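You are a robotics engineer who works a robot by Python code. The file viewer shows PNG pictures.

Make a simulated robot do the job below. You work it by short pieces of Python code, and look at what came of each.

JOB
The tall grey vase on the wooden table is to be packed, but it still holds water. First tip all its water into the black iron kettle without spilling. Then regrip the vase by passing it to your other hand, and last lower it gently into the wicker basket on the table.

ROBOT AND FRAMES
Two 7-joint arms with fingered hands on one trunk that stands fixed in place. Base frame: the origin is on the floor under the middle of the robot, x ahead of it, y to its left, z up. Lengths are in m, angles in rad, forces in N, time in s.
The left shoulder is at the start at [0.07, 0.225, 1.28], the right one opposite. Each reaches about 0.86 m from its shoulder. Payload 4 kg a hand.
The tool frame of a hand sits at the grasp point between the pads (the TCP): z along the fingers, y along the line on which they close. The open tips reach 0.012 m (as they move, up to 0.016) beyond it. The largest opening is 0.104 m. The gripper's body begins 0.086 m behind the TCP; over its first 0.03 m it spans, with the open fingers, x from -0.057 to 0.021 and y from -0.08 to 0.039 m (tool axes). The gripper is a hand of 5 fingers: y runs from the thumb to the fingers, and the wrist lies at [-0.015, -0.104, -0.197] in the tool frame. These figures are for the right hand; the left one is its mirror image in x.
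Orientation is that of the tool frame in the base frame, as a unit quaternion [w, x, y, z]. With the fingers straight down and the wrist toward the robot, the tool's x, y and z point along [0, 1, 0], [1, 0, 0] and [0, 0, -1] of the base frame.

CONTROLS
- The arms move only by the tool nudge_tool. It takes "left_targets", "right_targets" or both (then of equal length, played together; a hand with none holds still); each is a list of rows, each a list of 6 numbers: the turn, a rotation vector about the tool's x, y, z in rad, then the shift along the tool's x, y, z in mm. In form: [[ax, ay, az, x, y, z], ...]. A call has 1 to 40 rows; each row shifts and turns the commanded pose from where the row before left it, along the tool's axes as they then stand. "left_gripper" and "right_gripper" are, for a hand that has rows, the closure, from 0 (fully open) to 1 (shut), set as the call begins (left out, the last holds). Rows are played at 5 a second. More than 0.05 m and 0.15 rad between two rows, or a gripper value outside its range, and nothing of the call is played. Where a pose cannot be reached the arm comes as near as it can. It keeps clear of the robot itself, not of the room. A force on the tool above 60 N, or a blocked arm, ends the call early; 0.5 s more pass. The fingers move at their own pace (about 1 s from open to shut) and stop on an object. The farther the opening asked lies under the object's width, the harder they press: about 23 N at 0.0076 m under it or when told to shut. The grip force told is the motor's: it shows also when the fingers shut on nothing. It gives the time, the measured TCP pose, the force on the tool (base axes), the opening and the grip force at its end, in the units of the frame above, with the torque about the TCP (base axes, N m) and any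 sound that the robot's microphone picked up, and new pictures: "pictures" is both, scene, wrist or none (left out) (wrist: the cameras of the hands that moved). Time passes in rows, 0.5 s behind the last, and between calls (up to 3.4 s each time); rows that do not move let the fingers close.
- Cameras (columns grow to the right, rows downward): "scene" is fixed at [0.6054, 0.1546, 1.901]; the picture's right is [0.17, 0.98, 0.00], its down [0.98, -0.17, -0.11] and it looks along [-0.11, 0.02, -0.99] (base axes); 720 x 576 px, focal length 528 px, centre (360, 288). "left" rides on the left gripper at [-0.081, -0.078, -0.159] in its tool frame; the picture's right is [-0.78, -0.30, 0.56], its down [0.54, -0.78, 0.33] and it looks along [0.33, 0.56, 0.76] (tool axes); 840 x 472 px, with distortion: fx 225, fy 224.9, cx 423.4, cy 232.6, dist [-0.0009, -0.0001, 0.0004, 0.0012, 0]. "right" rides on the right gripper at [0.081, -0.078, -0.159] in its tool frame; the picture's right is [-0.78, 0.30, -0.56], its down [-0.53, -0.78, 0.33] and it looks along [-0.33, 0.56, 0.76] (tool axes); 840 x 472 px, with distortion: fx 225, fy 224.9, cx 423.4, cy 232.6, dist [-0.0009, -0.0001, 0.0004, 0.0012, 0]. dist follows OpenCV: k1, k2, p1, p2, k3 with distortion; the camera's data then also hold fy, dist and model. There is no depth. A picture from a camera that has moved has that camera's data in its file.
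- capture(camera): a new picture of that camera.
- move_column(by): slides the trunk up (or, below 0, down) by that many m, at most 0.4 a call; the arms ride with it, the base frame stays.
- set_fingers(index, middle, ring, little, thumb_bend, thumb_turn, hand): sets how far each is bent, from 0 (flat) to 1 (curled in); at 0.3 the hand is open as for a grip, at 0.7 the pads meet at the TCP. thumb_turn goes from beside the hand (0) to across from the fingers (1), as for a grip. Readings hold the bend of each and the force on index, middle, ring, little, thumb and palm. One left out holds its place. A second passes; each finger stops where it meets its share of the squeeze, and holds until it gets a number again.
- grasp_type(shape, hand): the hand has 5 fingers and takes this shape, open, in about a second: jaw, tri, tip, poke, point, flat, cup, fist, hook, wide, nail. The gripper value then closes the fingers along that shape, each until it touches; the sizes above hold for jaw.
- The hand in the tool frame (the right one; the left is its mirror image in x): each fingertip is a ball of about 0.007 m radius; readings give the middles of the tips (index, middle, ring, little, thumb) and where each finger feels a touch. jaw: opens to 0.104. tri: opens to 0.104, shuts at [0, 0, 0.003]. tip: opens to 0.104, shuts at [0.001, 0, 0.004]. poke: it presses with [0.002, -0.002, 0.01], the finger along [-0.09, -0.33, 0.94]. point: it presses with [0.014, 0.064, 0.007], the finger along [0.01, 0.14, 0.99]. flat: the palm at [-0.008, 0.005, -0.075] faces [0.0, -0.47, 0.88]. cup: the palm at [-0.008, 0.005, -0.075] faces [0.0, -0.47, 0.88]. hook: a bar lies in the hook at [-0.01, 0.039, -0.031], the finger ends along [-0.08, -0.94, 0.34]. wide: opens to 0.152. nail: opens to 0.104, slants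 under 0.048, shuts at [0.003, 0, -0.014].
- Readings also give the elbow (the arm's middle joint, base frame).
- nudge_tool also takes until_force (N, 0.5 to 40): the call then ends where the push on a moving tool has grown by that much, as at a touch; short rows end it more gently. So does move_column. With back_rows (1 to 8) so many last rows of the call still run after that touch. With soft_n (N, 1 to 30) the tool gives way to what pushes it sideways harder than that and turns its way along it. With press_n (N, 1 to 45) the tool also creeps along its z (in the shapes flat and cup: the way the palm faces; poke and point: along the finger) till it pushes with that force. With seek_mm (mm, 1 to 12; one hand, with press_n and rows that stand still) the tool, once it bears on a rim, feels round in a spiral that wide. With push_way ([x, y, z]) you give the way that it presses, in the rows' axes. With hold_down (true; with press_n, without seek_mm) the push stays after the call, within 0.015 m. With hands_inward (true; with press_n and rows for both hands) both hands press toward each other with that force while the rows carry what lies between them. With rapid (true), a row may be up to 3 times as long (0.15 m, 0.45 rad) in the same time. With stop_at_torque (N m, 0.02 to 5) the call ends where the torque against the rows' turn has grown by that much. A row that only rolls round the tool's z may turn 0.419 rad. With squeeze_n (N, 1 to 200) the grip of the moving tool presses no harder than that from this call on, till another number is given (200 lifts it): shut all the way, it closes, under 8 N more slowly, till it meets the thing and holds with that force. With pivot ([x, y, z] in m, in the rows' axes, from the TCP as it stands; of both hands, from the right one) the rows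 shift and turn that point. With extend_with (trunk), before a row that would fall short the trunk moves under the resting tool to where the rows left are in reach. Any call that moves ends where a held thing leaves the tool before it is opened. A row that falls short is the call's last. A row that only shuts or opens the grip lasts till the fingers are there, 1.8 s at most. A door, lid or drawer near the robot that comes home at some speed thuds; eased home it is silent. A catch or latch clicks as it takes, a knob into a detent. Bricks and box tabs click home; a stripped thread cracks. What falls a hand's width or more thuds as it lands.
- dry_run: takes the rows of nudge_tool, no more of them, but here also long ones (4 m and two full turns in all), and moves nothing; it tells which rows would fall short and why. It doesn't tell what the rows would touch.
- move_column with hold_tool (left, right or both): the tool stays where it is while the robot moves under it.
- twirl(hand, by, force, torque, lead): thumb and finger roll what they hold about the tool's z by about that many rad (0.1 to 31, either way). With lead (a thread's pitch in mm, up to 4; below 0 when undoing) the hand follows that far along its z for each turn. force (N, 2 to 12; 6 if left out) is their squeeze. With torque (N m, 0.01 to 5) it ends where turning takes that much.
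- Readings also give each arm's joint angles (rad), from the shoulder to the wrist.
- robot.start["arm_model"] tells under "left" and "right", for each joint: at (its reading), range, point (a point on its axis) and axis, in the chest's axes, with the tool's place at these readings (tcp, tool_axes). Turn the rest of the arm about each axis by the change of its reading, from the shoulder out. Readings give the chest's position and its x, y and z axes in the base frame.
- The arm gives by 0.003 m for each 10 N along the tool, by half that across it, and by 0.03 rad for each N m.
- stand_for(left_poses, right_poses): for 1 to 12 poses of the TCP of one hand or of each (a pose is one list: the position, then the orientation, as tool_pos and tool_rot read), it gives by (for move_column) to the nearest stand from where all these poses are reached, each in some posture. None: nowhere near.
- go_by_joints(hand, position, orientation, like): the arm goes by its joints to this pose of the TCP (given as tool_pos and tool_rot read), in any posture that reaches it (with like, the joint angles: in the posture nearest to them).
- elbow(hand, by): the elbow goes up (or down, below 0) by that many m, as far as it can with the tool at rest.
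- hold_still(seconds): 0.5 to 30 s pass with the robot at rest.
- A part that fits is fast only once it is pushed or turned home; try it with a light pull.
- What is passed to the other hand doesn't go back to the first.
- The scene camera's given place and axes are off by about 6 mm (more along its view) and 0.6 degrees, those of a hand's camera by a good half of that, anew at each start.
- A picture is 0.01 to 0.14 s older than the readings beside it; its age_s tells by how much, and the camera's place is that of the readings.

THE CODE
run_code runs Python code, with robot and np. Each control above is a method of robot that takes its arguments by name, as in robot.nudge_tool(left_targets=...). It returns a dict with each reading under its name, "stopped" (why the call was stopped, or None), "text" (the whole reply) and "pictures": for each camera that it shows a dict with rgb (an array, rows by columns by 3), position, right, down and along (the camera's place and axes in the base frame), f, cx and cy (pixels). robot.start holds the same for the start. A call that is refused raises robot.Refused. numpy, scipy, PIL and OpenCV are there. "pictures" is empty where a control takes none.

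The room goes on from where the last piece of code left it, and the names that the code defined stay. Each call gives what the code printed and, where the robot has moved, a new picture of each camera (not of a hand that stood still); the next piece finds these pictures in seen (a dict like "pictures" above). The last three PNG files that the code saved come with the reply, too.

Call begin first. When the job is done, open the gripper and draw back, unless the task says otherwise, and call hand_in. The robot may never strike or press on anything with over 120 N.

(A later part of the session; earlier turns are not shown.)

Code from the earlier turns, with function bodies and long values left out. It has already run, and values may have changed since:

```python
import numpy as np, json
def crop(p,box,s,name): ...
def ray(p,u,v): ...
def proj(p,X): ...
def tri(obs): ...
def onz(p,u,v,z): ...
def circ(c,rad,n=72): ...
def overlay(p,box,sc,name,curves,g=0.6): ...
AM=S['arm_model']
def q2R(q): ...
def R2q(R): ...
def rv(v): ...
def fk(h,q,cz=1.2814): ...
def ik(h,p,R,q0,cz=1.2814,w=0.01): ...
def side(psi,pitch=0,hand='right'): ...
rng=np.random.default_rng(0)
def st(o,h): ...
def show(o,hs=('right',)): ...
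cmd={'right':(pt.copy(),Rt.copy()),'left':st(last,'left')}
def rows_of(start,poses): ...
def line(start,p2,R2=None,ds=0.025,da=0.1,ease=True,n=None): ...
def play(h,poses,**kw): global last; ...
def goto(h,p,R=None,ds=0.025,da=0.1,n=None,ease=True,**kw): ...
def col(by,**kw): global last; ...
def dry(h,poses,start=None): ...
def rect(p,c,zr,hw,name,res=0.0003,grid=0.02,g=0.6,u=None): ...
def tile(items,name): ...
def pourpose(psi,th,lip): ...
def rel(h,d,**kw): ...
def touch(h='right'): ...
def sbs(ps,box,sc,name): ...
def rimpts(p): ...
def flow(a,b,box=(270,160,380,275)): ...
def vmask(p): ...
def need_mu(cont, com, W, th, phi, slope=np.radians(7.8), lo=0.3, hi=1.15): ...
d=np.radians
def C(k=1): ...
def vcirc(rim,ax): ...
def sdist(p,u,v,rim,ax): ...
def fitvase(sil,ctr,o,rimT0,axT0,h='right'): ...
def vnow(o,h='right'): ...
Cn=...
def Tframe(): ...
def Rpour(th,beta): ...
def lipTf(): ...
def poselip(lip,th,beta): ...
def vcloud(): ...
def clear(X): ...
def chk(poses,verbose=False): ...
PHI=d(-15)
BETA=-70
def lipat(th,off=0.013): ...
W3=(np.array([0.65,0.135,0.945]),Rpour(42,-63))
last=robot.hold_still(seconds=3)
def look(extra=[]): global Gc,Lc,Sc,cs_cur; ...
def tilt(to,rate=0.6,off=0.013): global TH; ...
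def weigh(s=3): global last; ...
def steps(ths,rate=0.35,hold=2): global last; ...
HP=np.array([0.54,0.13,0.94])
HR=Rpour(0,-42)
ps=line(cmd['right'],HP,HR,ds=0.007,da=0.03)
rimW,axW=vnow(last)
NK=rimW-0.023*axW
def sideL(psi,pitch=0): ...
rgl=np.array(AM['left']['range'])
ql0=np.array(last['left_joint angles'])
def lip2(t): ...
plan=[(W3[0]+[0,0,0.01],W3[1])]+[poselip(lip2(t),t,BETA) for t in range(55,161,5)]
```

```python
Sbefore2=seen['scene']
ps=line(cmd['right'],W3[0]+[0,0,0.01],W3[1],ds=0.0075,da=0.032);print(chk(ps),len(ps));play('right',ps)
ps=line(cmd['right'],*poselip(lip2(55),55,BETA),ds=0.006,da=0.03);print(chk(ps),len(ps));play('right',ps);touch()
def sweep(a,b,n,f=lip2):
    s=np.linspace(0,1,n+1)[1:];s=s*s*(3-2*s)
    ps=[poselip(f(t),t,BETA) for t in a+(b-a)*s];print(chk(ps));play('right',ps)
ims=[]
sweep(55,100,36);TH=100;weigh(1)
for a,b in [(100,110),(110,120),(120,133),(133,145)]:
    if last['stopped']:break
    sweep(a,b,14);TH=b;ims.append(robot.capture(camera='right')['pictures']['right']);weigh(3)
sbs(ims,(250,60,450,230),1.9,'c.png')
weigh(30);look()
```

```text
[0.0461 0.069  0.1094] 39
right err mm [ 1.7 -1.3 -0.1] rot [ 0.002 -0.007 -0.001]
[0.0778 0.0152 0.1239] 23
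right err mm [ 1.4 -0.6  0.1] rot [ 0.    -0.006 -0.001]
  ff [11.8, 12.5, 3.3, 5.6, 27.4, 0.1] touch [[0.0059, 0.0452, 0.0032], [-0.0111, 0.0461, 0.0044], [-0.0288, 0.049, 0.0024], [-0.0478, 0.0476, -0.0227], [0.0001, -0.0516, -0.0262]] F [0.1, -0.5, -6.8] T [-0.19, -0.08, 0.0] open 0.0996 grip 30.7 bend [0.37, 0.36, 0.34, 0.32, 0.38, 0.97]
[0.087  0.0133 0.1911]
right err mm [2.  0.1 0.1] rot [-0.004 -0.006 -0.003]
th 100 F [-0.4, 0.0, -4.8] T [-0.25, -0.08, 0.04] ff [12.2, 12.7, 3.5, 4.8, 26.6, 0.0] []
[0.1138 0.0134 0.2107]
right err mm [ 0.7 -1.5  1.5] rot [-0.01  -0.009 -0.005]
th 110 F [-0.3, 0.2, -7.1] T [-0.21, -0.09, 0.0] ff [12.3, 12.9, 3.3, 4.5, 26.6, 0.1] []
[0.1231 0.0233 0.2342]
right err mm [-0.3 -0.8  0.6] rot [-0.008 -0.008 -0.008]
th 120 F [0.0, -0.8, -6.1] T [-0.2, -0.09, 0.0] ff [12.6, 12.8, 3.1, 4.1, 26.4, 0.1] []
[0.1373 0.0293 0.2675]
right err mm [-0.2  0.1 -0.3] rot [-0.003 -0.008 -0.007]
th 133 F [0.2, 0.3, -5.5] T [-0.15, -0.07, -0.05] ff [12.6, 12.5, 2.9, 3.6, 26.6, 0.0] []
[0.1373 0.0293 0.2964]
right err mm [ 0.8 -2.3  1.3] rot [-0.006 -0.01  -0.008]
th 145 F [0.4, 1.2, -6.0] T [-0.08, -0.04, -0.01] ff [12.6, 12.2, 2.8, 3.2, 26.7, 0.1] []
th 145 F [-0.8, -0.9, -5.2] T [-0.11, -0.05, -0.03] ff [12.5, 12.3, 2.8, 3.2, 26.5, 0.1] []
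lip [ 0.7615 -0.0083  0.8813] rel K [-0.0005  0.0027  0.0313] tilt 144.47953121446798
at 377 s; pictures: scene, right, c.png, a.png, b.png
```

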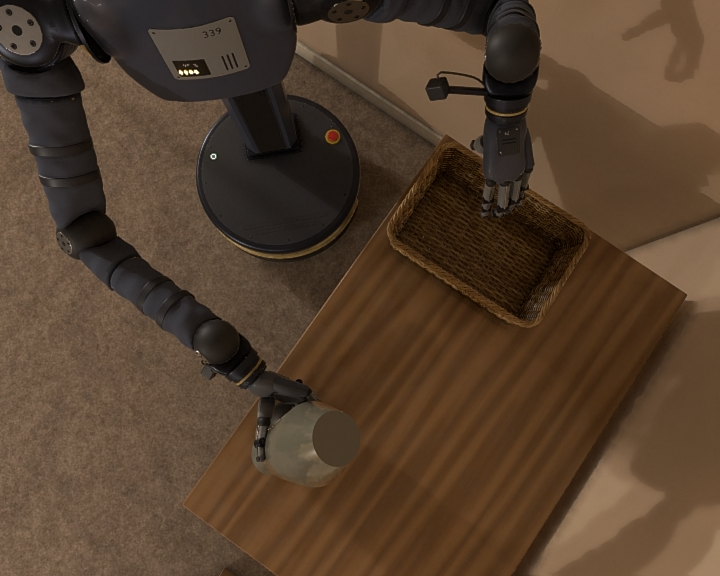

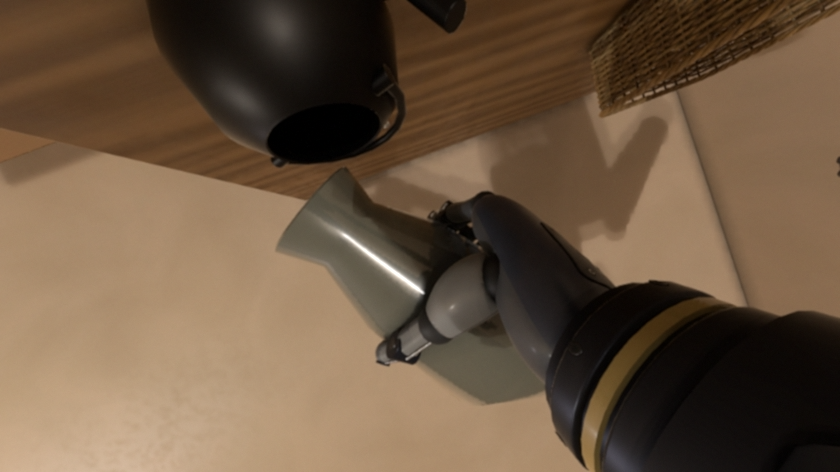

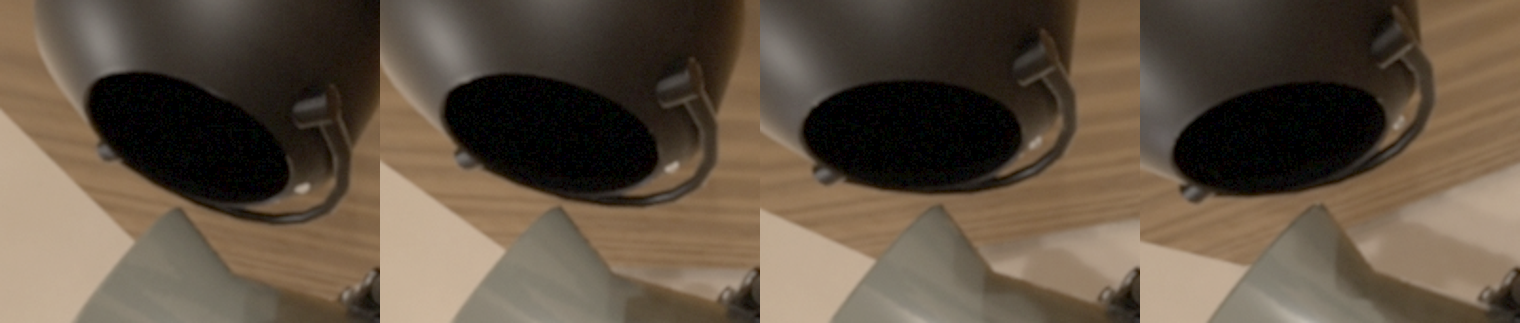

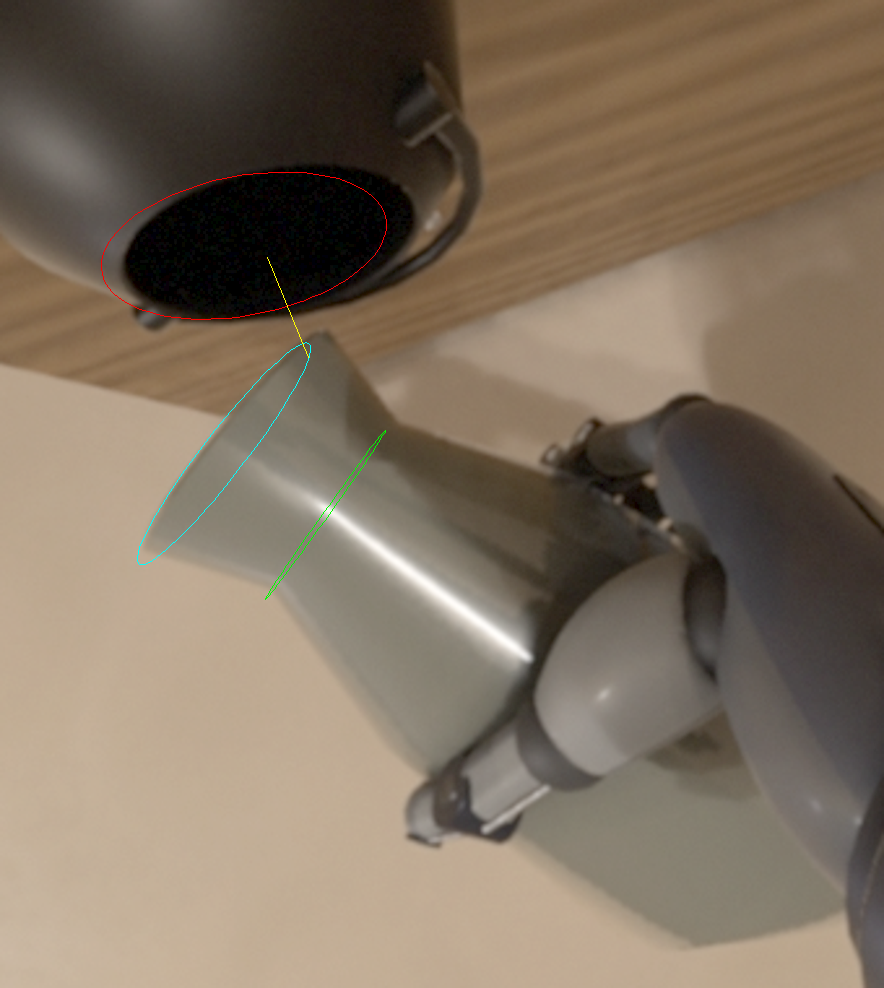

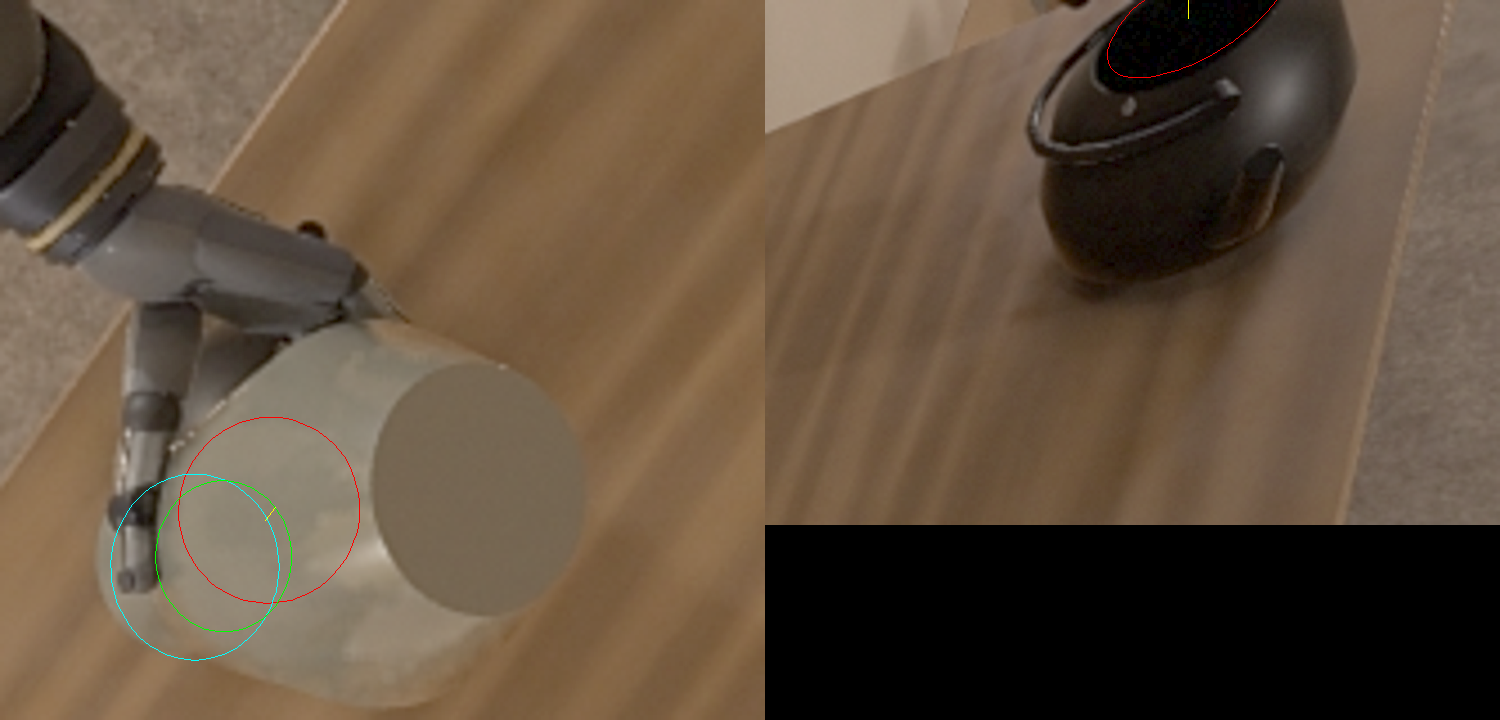

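```python
sweep(145,100,24);sweep(100,55,28,lambda t:lipat(t,0.003)+[0,0,0.012]);touch()
ps=line(cmd['right'],W3[0]+[0,0,0.01],W3[1],ds=0.007,da=0.03);print(chk(ps));play('right',ps)
HP=np.array([0.56,0.165,0.925]);HR=Rpour(0,-40)
ps=line(cmd['right'],HP,HR,ds=0.0075,da=0.033);print(chk(ps),len(ps));play('right',ps);touch();show(last)
print(vnow(last),HR[:,2])
Sc=robot.capture(camera='scene')['pictures']['scene']
sbs([Sbefore2,Sc],(290,270,400,380),6.5,'a.png')
```

```text
[0.1137 0.0133 0.2105]
right err mm [ 1.9 -1.7 -1. ] rot [-0.001 -0.006 -0.005]
[0.0909 0.015  0.1945]
right err mm [ 1.1 -0.2 -0.1] rot [-0.002 -0.004 -0.006]
  ff [11.7, 12.9, 3.6, 5.3, 27.3, 0.0] touch [[0.0056, 0.0458, 0.0037], [-0.0108, 0.0471, 0.0043], [-0.0291, 0.0495, 0.0016], [-0.0483, 0.0467, -0.0219], [0.0, -0.0525, -0.0245]] F [0.1, -0.2, -5.6] T [-0.22, -0.06, 0.01] open 0.0989 grip 30.0 bend [0.37, 0.36, 0.35, 0.33, 0.38, 0.97]
[0.0777 0.0171 0.1235]
right err mm [0.9 0.6 0.9] rot [-0.003 -0.008 -0.006]
[0.0318 0.0725 0.0998] 38
right err mm [ 0.6 -0.6  0.3] rot [ 0.001 -0.004 -0.004]
  ff [11.2, 11.5, 2.8, 3.8, 28.7, 0.0] touch [[0.0044, 0.0448, 0.0043], [-0.0104, 0.0473, 0.0042], [-0.0288, 0.0487, 0.0013], [-0.0493, 0.0471, -0.0211], [0.0004, -0.053, -0.0252]] F [-0.2, 0.3, -5.7] T [0.0, 0.0, -0.02] open 0.0988 grip 29.6 bend [0.37, 0.36, 0.35, 0.33, 0.38, 0.97]
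t 400.0 stopped None chest [0.0011, -0.0003, 1.191] sound None
  right pos [0.5606, 0.1644, 0.9253] rot [-0.37, 0.577, 0.387, 0.616] F [-0.2, 0.3, -5.7] T [0.0, 0.0, -0.02]
   open 0.0988 grip 29.6 ff [11.2, 11.5, 2.8, 3.8, 28.7, 0.0] q [1.04, 0.147, -1.859, 1.487, -0.801, -1.096, -2.717] el [0.3514, -0.2556, 1.017]
(array([0.5551, 0.1673, 1.0241]), array([-0.0043, -0.001 ,  1.    ])) [0.4211 0.9065 0.031 ]
at 400 s; pictures: scene, right, a.png
```

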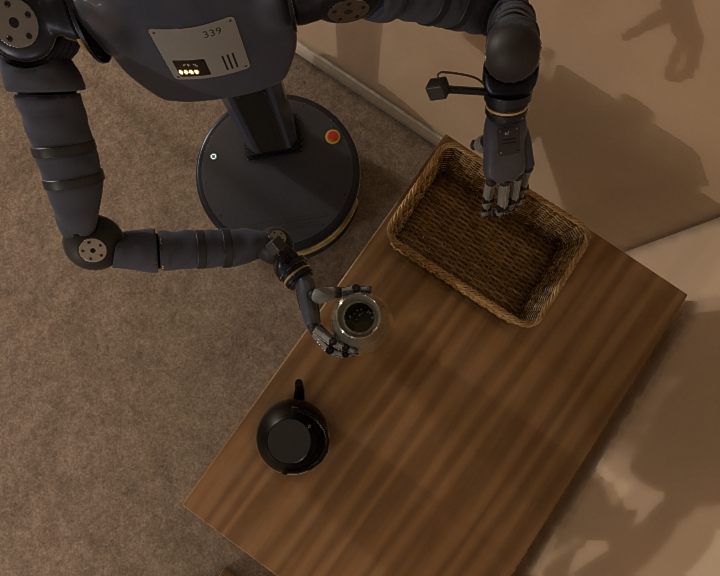

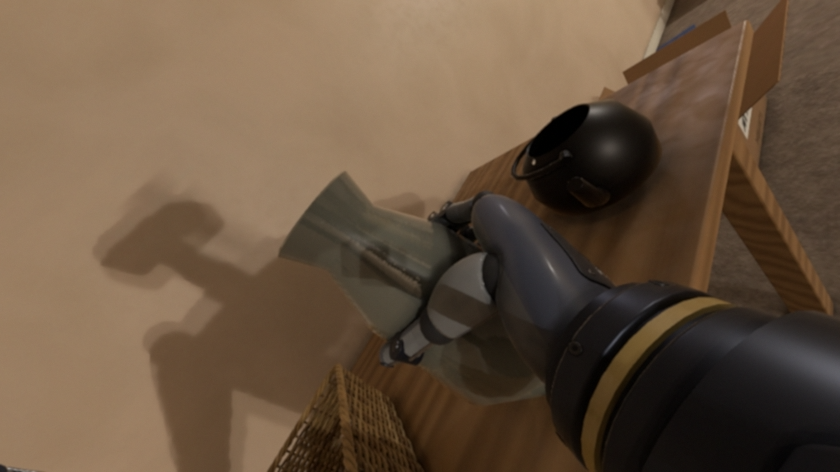

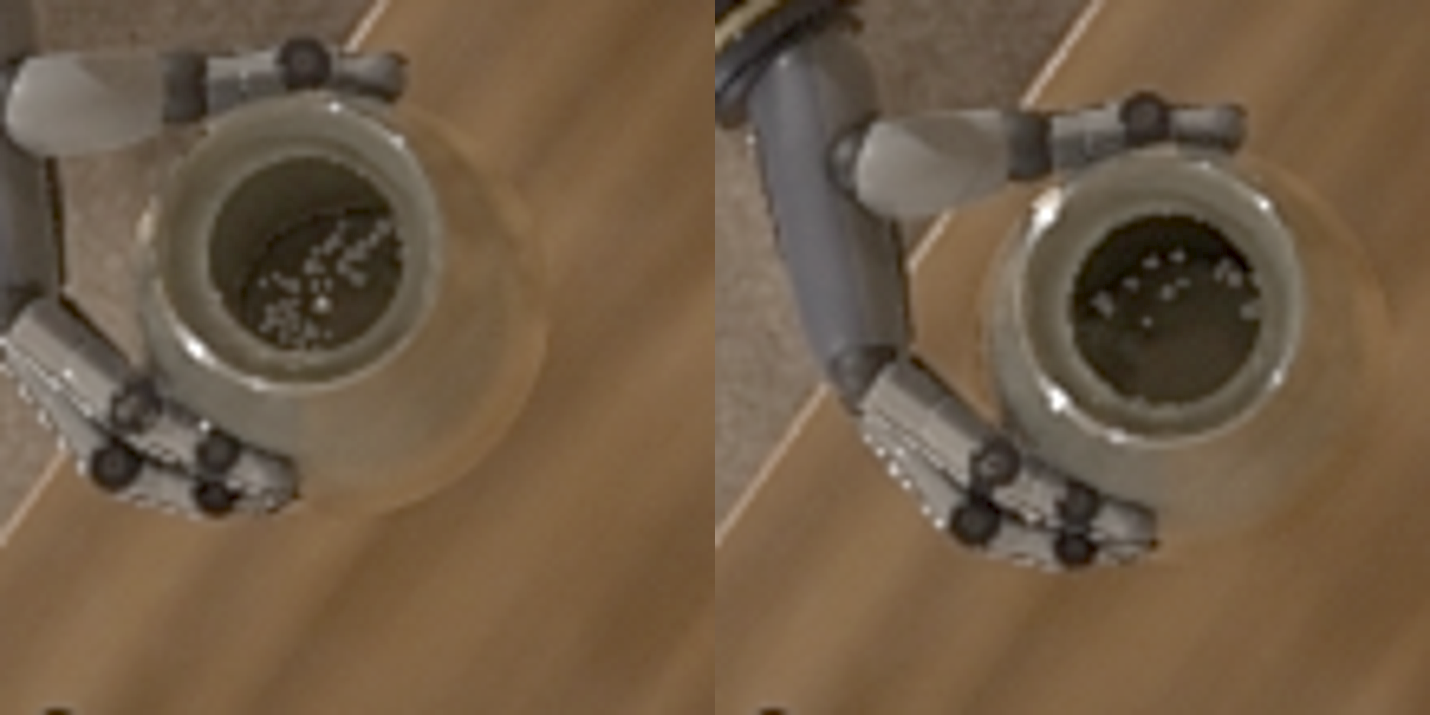

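```python
Gc=robot.capture(camera='right')['pictures']['right']
crop(Gc,(260,150,560,420),3.3,'a.png')
rimW,axW=vnow(last);NK=rimW-0.023*axW
cmd['left']=st(last,'left')
RL=sideL(-55)
L1=(np.array([0.44,0.37,1.06]),sideL(-35))
L2=(NK-0.13*RL[:,2],RL)
L3=(NK+0.008*RL[:,2],RL)
L4=(L3[0]+[0,0,0.14],RL)
L5=(np.array([0.435,0.45,1.14]),sideL(-5))
L6=(np.array([0.435,0.45,0.975]),sideL(-5))
q=np.array(last['left_joint angles']);cur=cmd['left'];allp=[]
for W in [L1,L2,L3,L4,L5,L6]:
    ps=line(cur,*W,n=6,ease=False);cur=W;allp+=ps
    for i,w in enumerate(ps):
        q,e=ik('left',*w,q,1.191);pts=fk('left',q,1.191)[2]
        if i%2==1:print(q.round(2),round(e,3),'el',pts[3].round(2),'y-x',round(pts[3][1]-pts[3][0],2),'wr',pts[5].round(2))
    print()
o=dry('left',allp)
```

```text
[-0.12  0.66  0.9   2.35  1.22 -1.62  0.52] 0.0 el [0.05 0.44 0.94] y-x 0.39 wr [0.23 0.46 1.2 ]
[-0.08  0.28  0.94  2.37  1.15 -1.4   0.68] 0.0 el [0.06 0.33 0.88] y-x 0.27 wr [0.21 0.45 1.12]
[-0.01 -0.16  0.91  2.4   1.03 -1.11  0.79] 0.0 el [0.08 0.19 0.86] y-x 0.11 wr [0.22 0.4  1.04]

[-0.03 -0.18  0.84  2.34  1.1  -1.12  0.69] 0.0 el [0.07 0.18 0.86] y-x 0.11 wr [0.24 0.39 1.03]
[-0.03 -0.19  0.77  2.27  1.16 -1.13  0.6 ] 0.0 el [0.07 0.18 0.86] y-x 0.1 wr [0.26 0.38 1.01]
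[-0.03 -0.19  0.71  2.18  1.2  -1.15  0.52] 0.0 el [0.08 0.18 0.86] y-x 0.1 wr [0.28 0.38 0.99]

[ 0.01 -0.26  0.6   2.17  1.08 -1.1   0.51] 0.0 el [0.09 0.15 0.87] y-x 0.06 wr [0.31 0.34 0.99]
[ 0.05 -0.34  0.51  2.14  0.96 -1.04  0.49] 0.0 el [0.1  0.12 0.88] y-x 0.02 wr [0.33 0.3  0.99]
[ 0.08 -0.4   0.43  2.08  0.86 -0.97  0.47] 0.0 el [0.11 0.1  0.89] y-x -0.01 wr [0.36 0.26 0.99]

[ 0.15 -0.4   0.41  2.17  0.73 -1.06  0.62] 0.0 el [0.14 0.1  0.89] y-x -0.03 wr [0.36 0.26 1.03]
[ 0.25 -0.4   0.39  2.24  0.61 -1.16  0.75] 0.0 el [0.16 0.1  0.9 ] y-x -0.06 wr [0.36 0.26 1.08]
[ 0.38 -0.39  0.38  2.29  0.51 -1.28  0.86] 0.0 el [0.2  0.11 0.91] y-x -0.09 wr [0.36 0.26 1.13]

[ 0.32 -0.37  0.54  2.47  0.44 -1.27  0.91] 0.0 el [0.19 0.12 0.9 ] y-x -0.07 wr [0.3  0.3  1.13]
[ 0.32 -0.29  0.73  2.51  0.41 -1.2   0.96] 0.04 el [0.18 0.14 0.89] y-x -0.04 wr [0.27 0.34 1.12]
[ 0.34 -0.21  0.91  2.51  0.32 -1.13  1.02] 0.044 el [0.19 0.17 0.89] y-x -0.02 wr [0.24 0.37 1.12]

[ 0.18 -0.33  0.92  2.49  0.42 -0.94  0.95] 0.0 el [0.14 0.13 0.88] y-x -0.0 wr [0.23 0.36 1.07]
[ 0.04 -0.37  0.9   2.38  0.57 -0.72  0.85] 0.0 el [0.09 0.12 0.88] y-x 0.03 wr [0.23 0.36 1.01]
[-0.1  -0.36  0.84  2.25  0.73 -0.51  0.74] 0.0 el [0.05 0.12 0.88] y-x 0.07 wr [0.23 0.36 0.96]

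left hand would fall short: row 27, 28, 29, 30, 31, 32 (row 27: joint 4 at its end (1 is at the shoulder); short by 0.014 m and 0.035 rad; another posture of the arm reaches the last pose; with extend_with the robot looks for a place from which the rows are in reach)
left fingertips at the last pose, as now bent (base frame): [[0.443, 0.507, 0.982], [0.444, 0.508, 0.965], [0.44, 0.509, 0.948], [0.421, 0.508, 0.933], [0.432, 0.39, 0.976]]
at 400 s; pictures: scene, a.png
```

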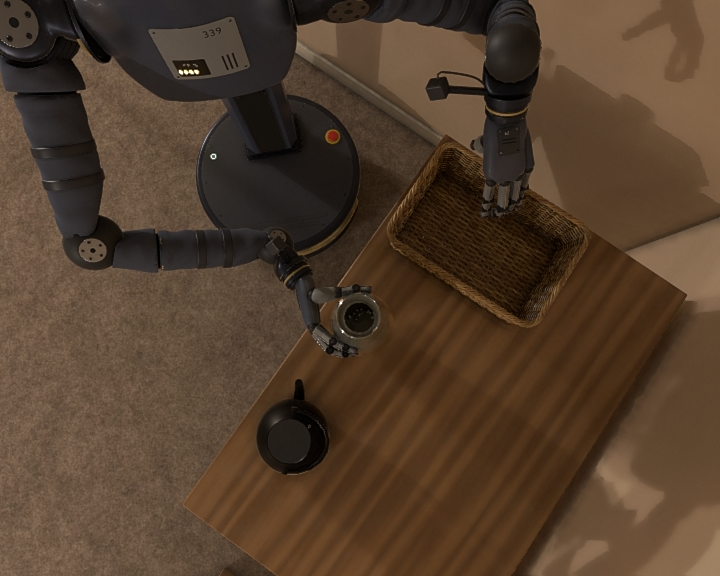

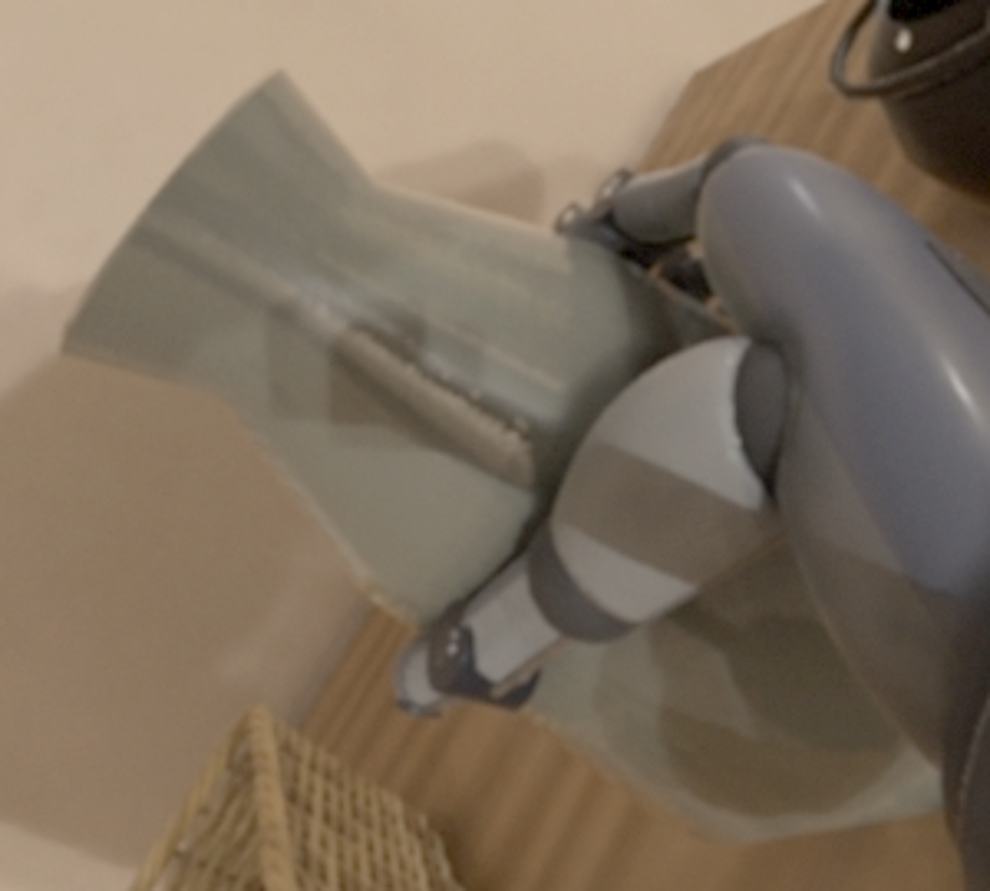

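```python
ps=line(cmd['left'],*L1,ds=0.02,da=0.08)
n=len(ps);print(n)
for part in [ps[:n//2],ps[n//2:]]:
    play('left',part);show(last,('left',))
    e=last['left_elbow']
    if last['stopped'] or e[1]-e[0]>0.5:break
print(last['right_finger forces'])
```

```text
34
left err mm [ 0.  -1.3 -0.2] rot [0.002 0.004 0.   ]
t 404.5 stopped None chest [0.0006, 0.0001, 1.1882] sound None
  left pos [0.4017, 0.3874, 1.0536] rot [0.372, 0.51, 0.767, -0.118] F [0.3, 0.3, -0.9] T [0.01, 0.02, 0.0]
   open 0.1035 grip 0.0 ff [0.0, 0.1, 0.1, 0.1, 0.0, 0.0] q [-0.159, 0.525, 0.93, 2.365, 1.216, -1.459, 0.635] el [0.0384, 0.4052, 0.9131]
left err mm [-0.1  0.1  0.9] rot [0.001 0.004 0.002]
t 408.1 stopped None chest [0.0004, 0.0006, 1.191] sound None
  left pos [0.4399, 0.3701, 1.0609] rot [0.673, 0.212, 0.676, -0.212] F [0.0, -0.4, 0.9] T [-0.03, 0.03, -0.04]
   open 0.1035 grip 0.0 ff [0.1, 0.1, 0.1, 0.0, 0.0, 0.1] q [-0.293, 0.113, 0.717, 2.407, 0.988, -0.763, 1.077] el [-0.0095, 0.2746, 0.872]
[11.1, 11.6, 2.7, 3.8, 28.5, 0.0]
at 408 s; pictures: scene, left
```

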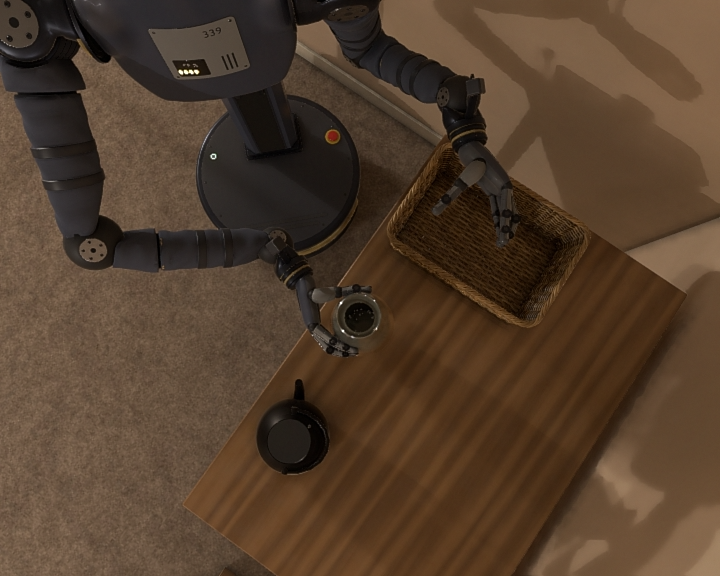

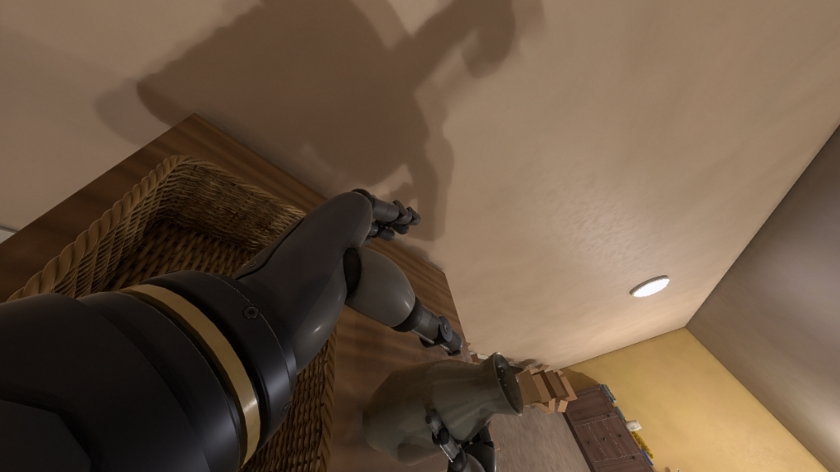

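```python
last=robot.grasp_type(shape='wide',hand='left')
last=robot.elbow(hand='left',by=0.03);show(last,('left',))
goto('left',*L2,ds=0.012,da=0.05);show(last,('left','right'))
Lc=robot.capture(camera='left')['pictures']['left']
rimW,axW=vnow(last);print(rimW)
rect(Lc,rimW[:2],(0.76,1.06),0.1,'a.png')
```

```text
t 409.8 stopped None chest [0.0002, 0.0009, 1.1913] sound None
  left pos [0.4398, 0.3701, 1.0612] rot [0.674, 0.213, 0.676, -0.211] F [-0.2, 0.4, -0.6] T [0.02, 0.03, 0.0]
   open 0.1507 grip 0.1 ff [0.0, 0.0, 0.1, 0.0, 0.1, 0.1] q [-0.454, 0.307, 0.634, 2.407, 0.864, -0.55, 1.333] el [-0.0507, 0.3418, 0.9051]
left err mm [-1.2 -1.3  0.3] rot [-0.004 -0.002  0.002]
t 413.3 stopped None chest [0.0005, 0.0005, 1.1908] sound None
  left pos [0.4794, 0.2725, 1.0014] rot [0.629, 0.325, 0.626, -0.327] F [-0.1, -0.1, -0.1] T [0.0, 0.0, 0.01]
   open 0.1507 grip 0.0 ff [0.1, 0.1, 0.1, 0.0, 0.0, 0.0] q [-0.435, 0.641, 0.22, 2.192, 1.192, -0.209, 1.075] el [-0.0253, 0.4261, 0.9474]
  right pos [0.5607, 0.1651, 0.9244] rot [-0.37, 0.577, 0.387, 0.616] F [0.0, -0.2, -5.1] T [-0.07, -0.02, -0.03]
   open 0.0988 grip 28.8 ff [11.1, 11.7, 2.7, 3.7, 28.6, 0.1] q [1.038, 0.147, -1.859, 1.487, -0.801, -1.098, -2.717] el [0.3522, -0.2515, 1.0157]
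[0.5552 0.168  1.0232]
cam [0.3258 0.3572 1.0822] D 0.2973602651787943 u [-0.6364 -0.7714  0.    ]
at 413 s; pictures: scene, left, a.png
```

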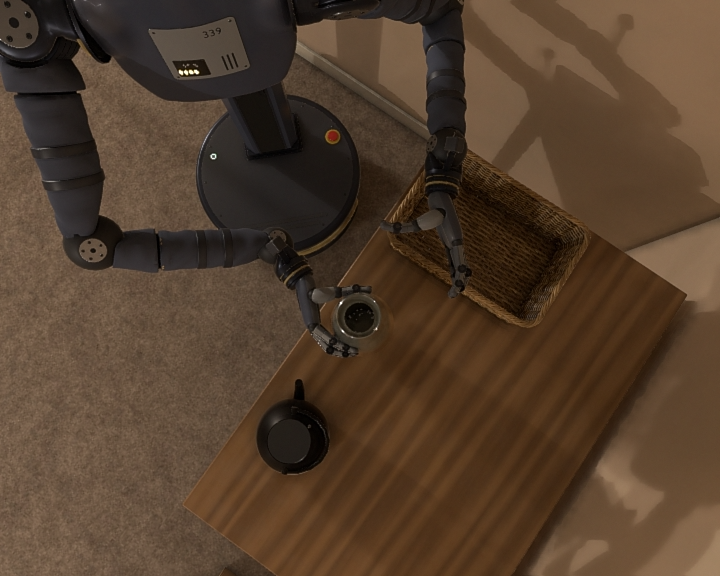

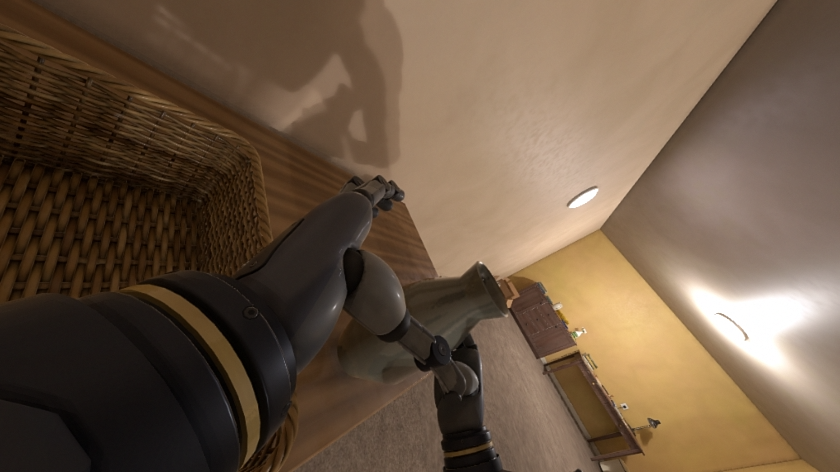

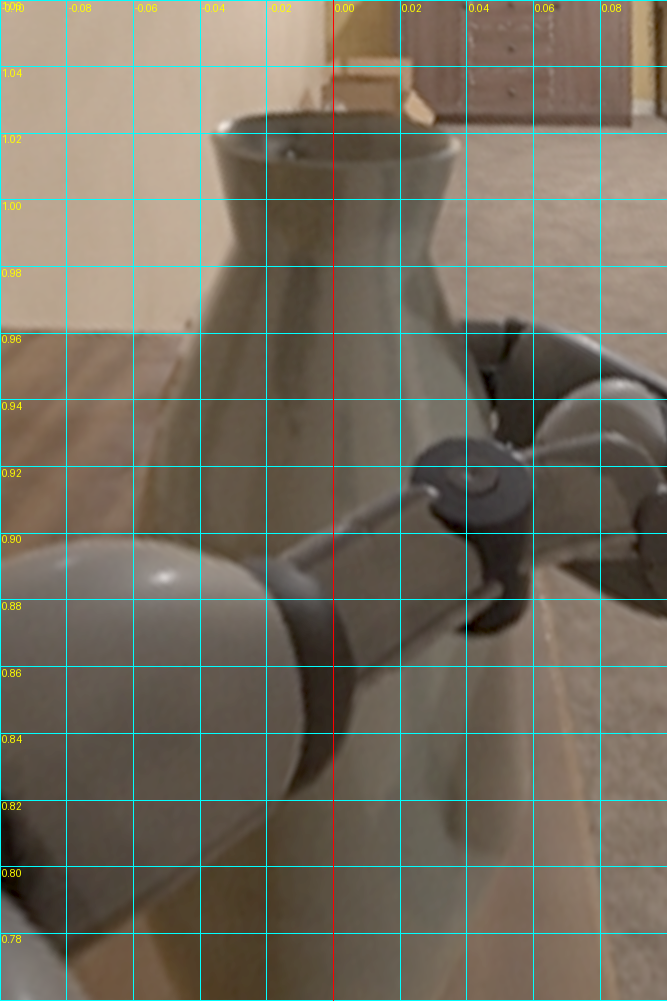

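```python
NK=np.array([0.555,0.1675,0.998])
for dd in [0.06,0.03,0.015,0.005,0.0,-0.005,-0.009]:
    goto('left',NK-dd*RL[:,2],RL,ds=0.007)
    print(dd,last['left_finger forces'],last['left_contact_force'],last['right_contact_force'],last['right_finger forces'],last['left_elbow'])
    if last['stopped'] or max(last['left_finger forces'])>0.4:break
show(last,('left',))
crop(robot.capture(camera='scene')['pictures']['scene'],(270,220,460,400),5.5,'a.png')
crop(robot.capture(camera='right')['pictures']['right'],(200,120,560,440),3,'b.png')
```

```text
left err mm [ 0.2 -1.6  1.1] rot [-0.004 -0.002  0.002]
0.06 [0.0, 0.0, 0.1, 0.0, 0.0, 0.1] [0.6, 0.7, 0.5] [-0.2, 0.8, -6.0] [11.2, 11.5, 2.6, 3.7, 28.4, 0.0] [0.0297, 0.3444, 0.8845]
left err mm [-0.7 -1.5  1.3] rot [-0.004 -0.002  0.002]
0.03 [0.0, 0.0, 0.0, 0.1, 0.0, 0.0] [-0.6, -0.2, -0.7] [-1.0, 0.3, -6.0] [11.1, 11.5, 2.6, 3.7, 28.4, 0.0] [0.05, 0.3133, 0.8726]
left err mm [-1.1 -2.4  0.8] rot [-0.004 -0.002  0.002]
0.015 [0.0, 0.0, 0.0, 0.0, 0.0, 0.0] [-0.3, 0.3, -0.4] [-0.1, 0.7, -5.6] [11.0, 11.5, 2.6, 3.8, 28.4, 0.0] [0.0588, 0.3022, 0.8677]
left err mm [-0.9 -1.9  1.6] rot [-0.004 -0.002  0.002]
0.005 [0.0, 0.1, 0.0, 0.1, 0.0, 0.1] [1.0, 0.0, -0.1] [0.1, -0.9, -5.4] [11.1, 11.5, 2.5, 3.6, 28.4, 0.1] [0.0658, 0.2943, 0.8658]
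left err mm [-0.3 -1.   1.1] rot [-0.004 -0.002  0.002]
0.0 [0.1, 0.0, 0.0, 0.0, 0.0, 0.0] [0.7, 0.3, -0.1] [1.0, -0.3, -6.2] [11.0, 11.5, 2.6, 3.8, 28.4, 0.1] [0.0699, 0.2948, 0.8689]
left err mm [-0.6 -0.4  0.3] rot [-0.004 -0.002  0.002]
-0.005 [0.0, 0.0, 0.0, 0.0, 0.1, 0.0] [-0.6, 0.8, -0.1] [0.3, 0.0, -6.3] [11.1, 11.4, 2.7, 3.7, 28.4, 0.1] [0.0703, 0.2885, 0.8652]
left err mm [-0.5 -0.8  0.9] rot [-0.004 -0.002  0.002]
-0.009 [0.1, 0.1, 0.0, 0.0, 0.0, 0.0] [-0.9, 0.7, 0.5] [-0.2, -1.0, -6.1] [11.1, 11.5, 2.7, 3.7, 28.4, 0.0] [0.0772, 0.3001, 0.8664]
t 422.6 stopped None chest [0.0005, 0.0005, 1.1914] sound None
  left pos [0.5597, 0.1593, 0.9989] rot [0.629, 0.325, 0.626, -0.327] F [-0.9, 0.7, 0.5] T [-0.02, -0.01, -0.01]
   open 0.1507 grip 0.1 ff [0.1, 0.1, 0.0, 0.0, 0.0, 0.0] q [-0.047, 0.225, -0.03, 2.079, 0.618, -0.466, 1.241] el [0.0772, 0.3001, 0.8664]
at 423 s; pictures: scene, left, a.png, b.png
```

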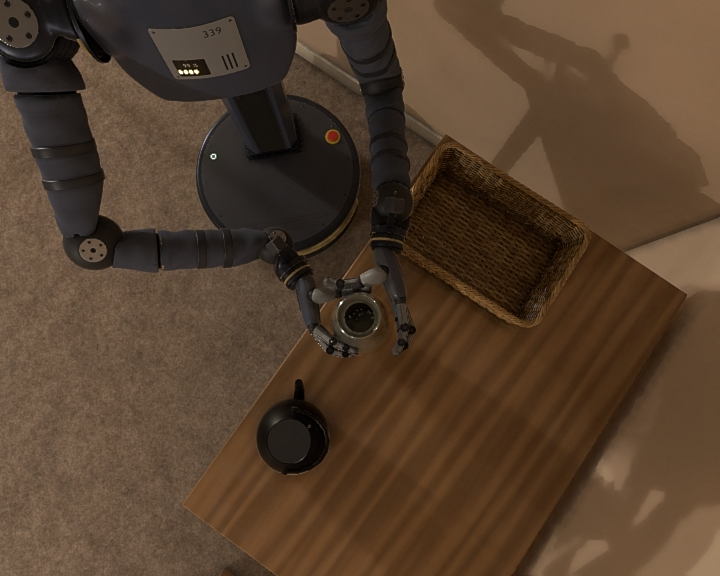

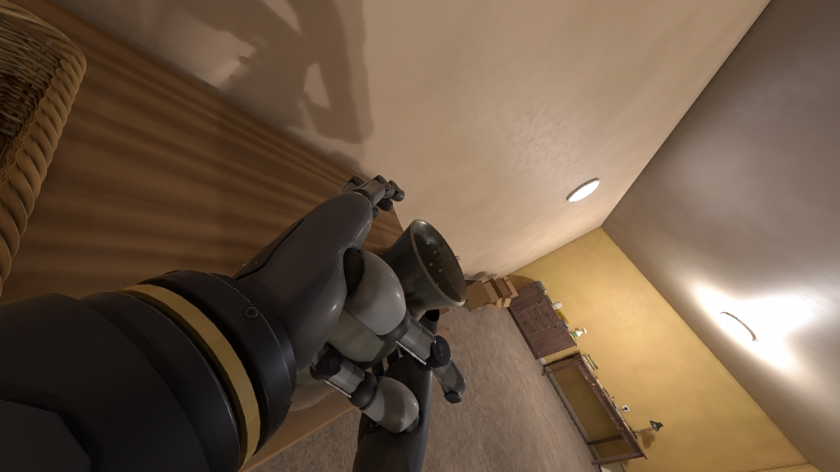

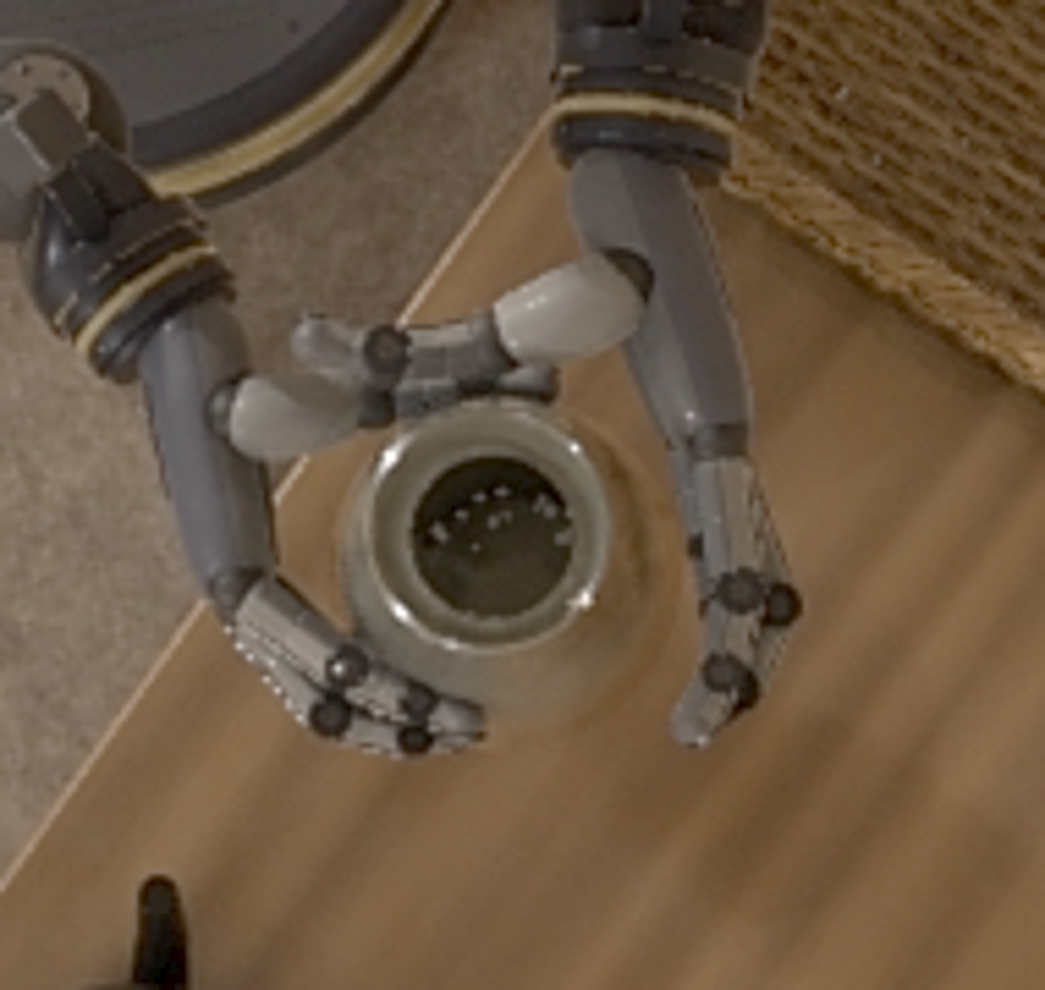

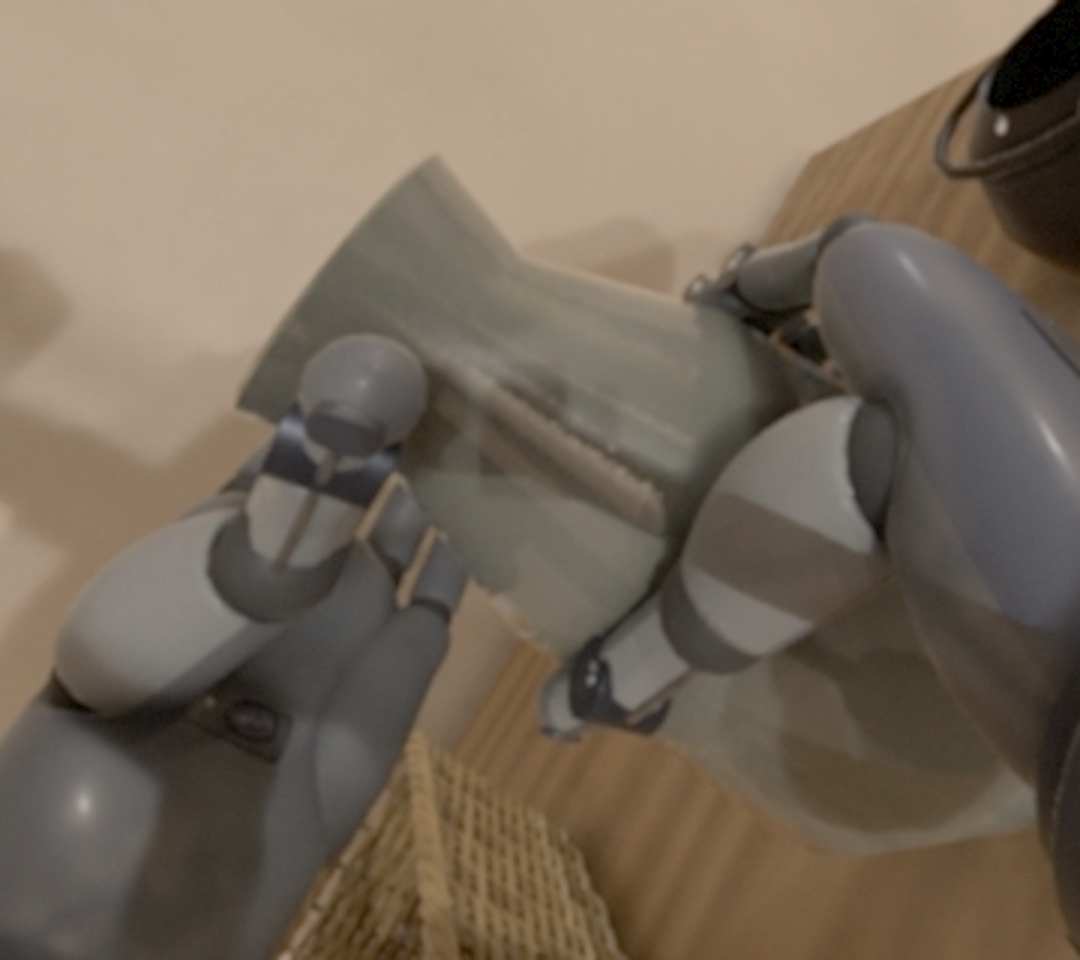

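```python
for gv in [0.4,0.5,0.56,0.60,0.64]:
    play('left',[cmd['left']]*4,left_gripper=gv);print(gv);touch('left');print('   R',last['right_finger forces'],last['right_contact_force'],last['right_wrist_torque'])
    ff=last['left_finger forces']
    if last['stopped'] or max(ff)>2.5:break
print(last['left_fingertips'])
```

```text
left err mm [-0.5 -0.8  1.1] rot [-0.004 -0.002  0.002]
0.4
  ff [0.0, 0.0, 0.0, 0.1, 0.1, 0.0] touch None F [1.2, 0.3, -0.2] T [0.03, 0.0, -0.02] open 0.093 grip 0.1 bend [0.35, 0.35, 0.35, 0.36, 0.33, 0.98]
   R [11.1, 11.5, 2.6, 3.7, 28.3, 0.0] [0.5, -0.2, -5.9] [-0.03, -0.05, 0.02]
left err mm [-0.6 -0.6 -0.4] rot [-0.002 -0.004  0.002]
0.5
  ff [0.1, 0.1, 0.0, 3.5, 0.0, 0.0] touch [None, None, None, [0.0458, 0.04, -0.0267], None] F [2.1, 3.2, 0.7] T [0.17, -0.1, -0.04] open 0.0752 grip 0.1 bend [0.41, 0.41, 0.41, 0.4, 0.42, 0.99]
   R [11.2, 11.2, 2.6, 3.5, 29.2, 0.1] [-1.9, -2.7, -7.0] [0.05, -0.07, -0.01]
[[-0.0059, 0.0447, 0.0045], [0.0113, 0.0446, 0.0038], [0.0269, 0.0449, 0.0005], [0.0431, 0.0492, -0.0149], [-0.0003, -0.0451, 0.0033]]
at 427 s; pictures: scene, left
```

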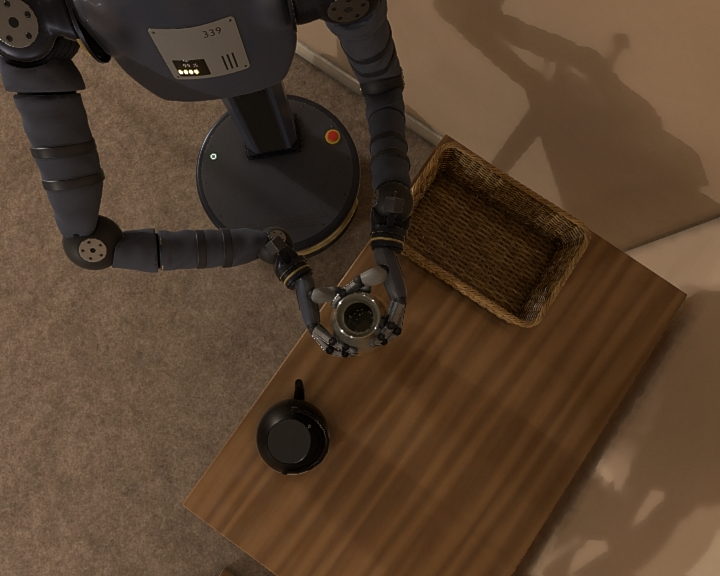

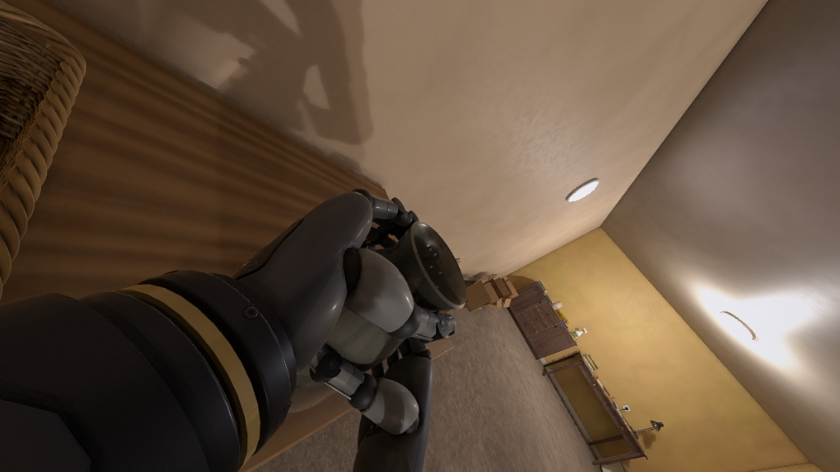

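```python
for gv in [0.56,0.61,0.65,1.0]:
    play('left',[cmd['left']]*(4 if gv<1 else 8),left_gripper=gv);print(gv);touch('left');print('   R',last['right_finger forces'],last['right_contact_force'],last['right_wrist_torque'])
    if last['stopped'] or np.linalg.norm(last['left_contact_force'])>9:break
print(last['left_fingertips'])
crop(robot.capture(camera='scene')['pictures']['scene'],(270,220,460,400),5.5,'a.png')
crop(robot.capture(camera='right')['pictures']['right'],(200,120,560,440),3,'b.png')
```

```text
left err mm [-0.7 -0.1 -0.4] rot [ 0.006 -0.005  0.003]
0.56
  ff [0.0, 0.0, 0.5, 6.1, 2.5, 0.1] touch [None, None, [0.0307, 0.0343, -0.002], [0.0443, 0.0382, -0.0269], [-0.0021, -0.0344, 0.0011]] F [1.8, 3.0, 0.6] T [0.26, -0.17, 0.02] open 0.0657 grip 1.1 bend [0.45, 0.45, 0.45, 0.39, 0.44, 0.99]
   R [11.3, 11.2, 2.7, 4.0, 28.7, 0.0] [-2.6, -2.7, -6.0] [-0.06, -0.01, 0.0]
left err mm [-1.1 -1.  -0.5] rot [ 0.003 -0.003  0.   ]
0.61
  ff [0.2, 0.1, 1.2, 2.0, 2.4, 0.1] touch [None, None, [0.0289, 0.0354, -0.0026], [0.0456, 0.0393, -0.0279], [-0.001, -0.0318, 0.0016]] F [-0.6, 1.4, 0.6] T [0.16, -0.1, 0.03] open 0.0603 grip 3.8 bend [0.47, 0.48, 0.44, 0.38, 0.46, 1.0]
   R [11.5, 11.2, 2.6, 4.1, 27.3, 0.1] [1.1, -2.0, -6.4] [-0.03, 0.11, 0.02]
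left err mm [-0.2 -1.   0.6] rot [-0.002 -0.004  0.002]
0.65
  ff [3.6, 0.8, 2.1, 0.0, 7.2, 0.0] touch [[-0.0061, 0.0306, 0.0007], [0.0128, 0.0284, 0.0015], [0.0281, 0.0365, -0.0024], None, [-0.0012, -0.0306, 0.0009]] F [-0.8, -1.8, 0.4] T [0.04, -0.07, -0.01] open 0.056 grip 9.3 bend [0.48, 0.5, 0.44, 0.28, 0.48, 1.0]
   R [11.3, 11.0, 2.5, 4.5, 27.8, 0.0] [0.8, -0.4, -5.8] [-0.14, 0.09, -0.02]
left err mm [-0.3 -1.   0.5] rot [-0.001 -0.004  0.   ]
1.0
  ff [13.2, 5.0, 3.7, 0.0, 21.8, 0.1] touch [[-0.008, 0.0322, 0.0013], [0.0127, 0.0277, 0.0019], [0.0296, 0.0366, -0.0023], None, [-0.0006, -0.03, 0.0003]] F [-0.4, -1.6, 0.3] T [0.07, -0.09, 0.0] open 0.0501 grip 22.8 bend [0.48, 0.5, 0.44, 0.31, 0.54, 1.0]
   R [11.3, 10.8, 2.5, 4.7, 27.8, 0.0] [-0.9, 1.6, -4.1] [-0.2, 0.08, -0.02]
[[-0.0057, 0.0345, 0.004], [0.0096, 0.0333, 0.0045], [0.0271, 0.0411, -0.0006], [0.0434, 0.0583, -0.0205], [0.0003, -0.0338, 0.0022]]
at 433 s; pictures: scene, left, a.png, b.png
```

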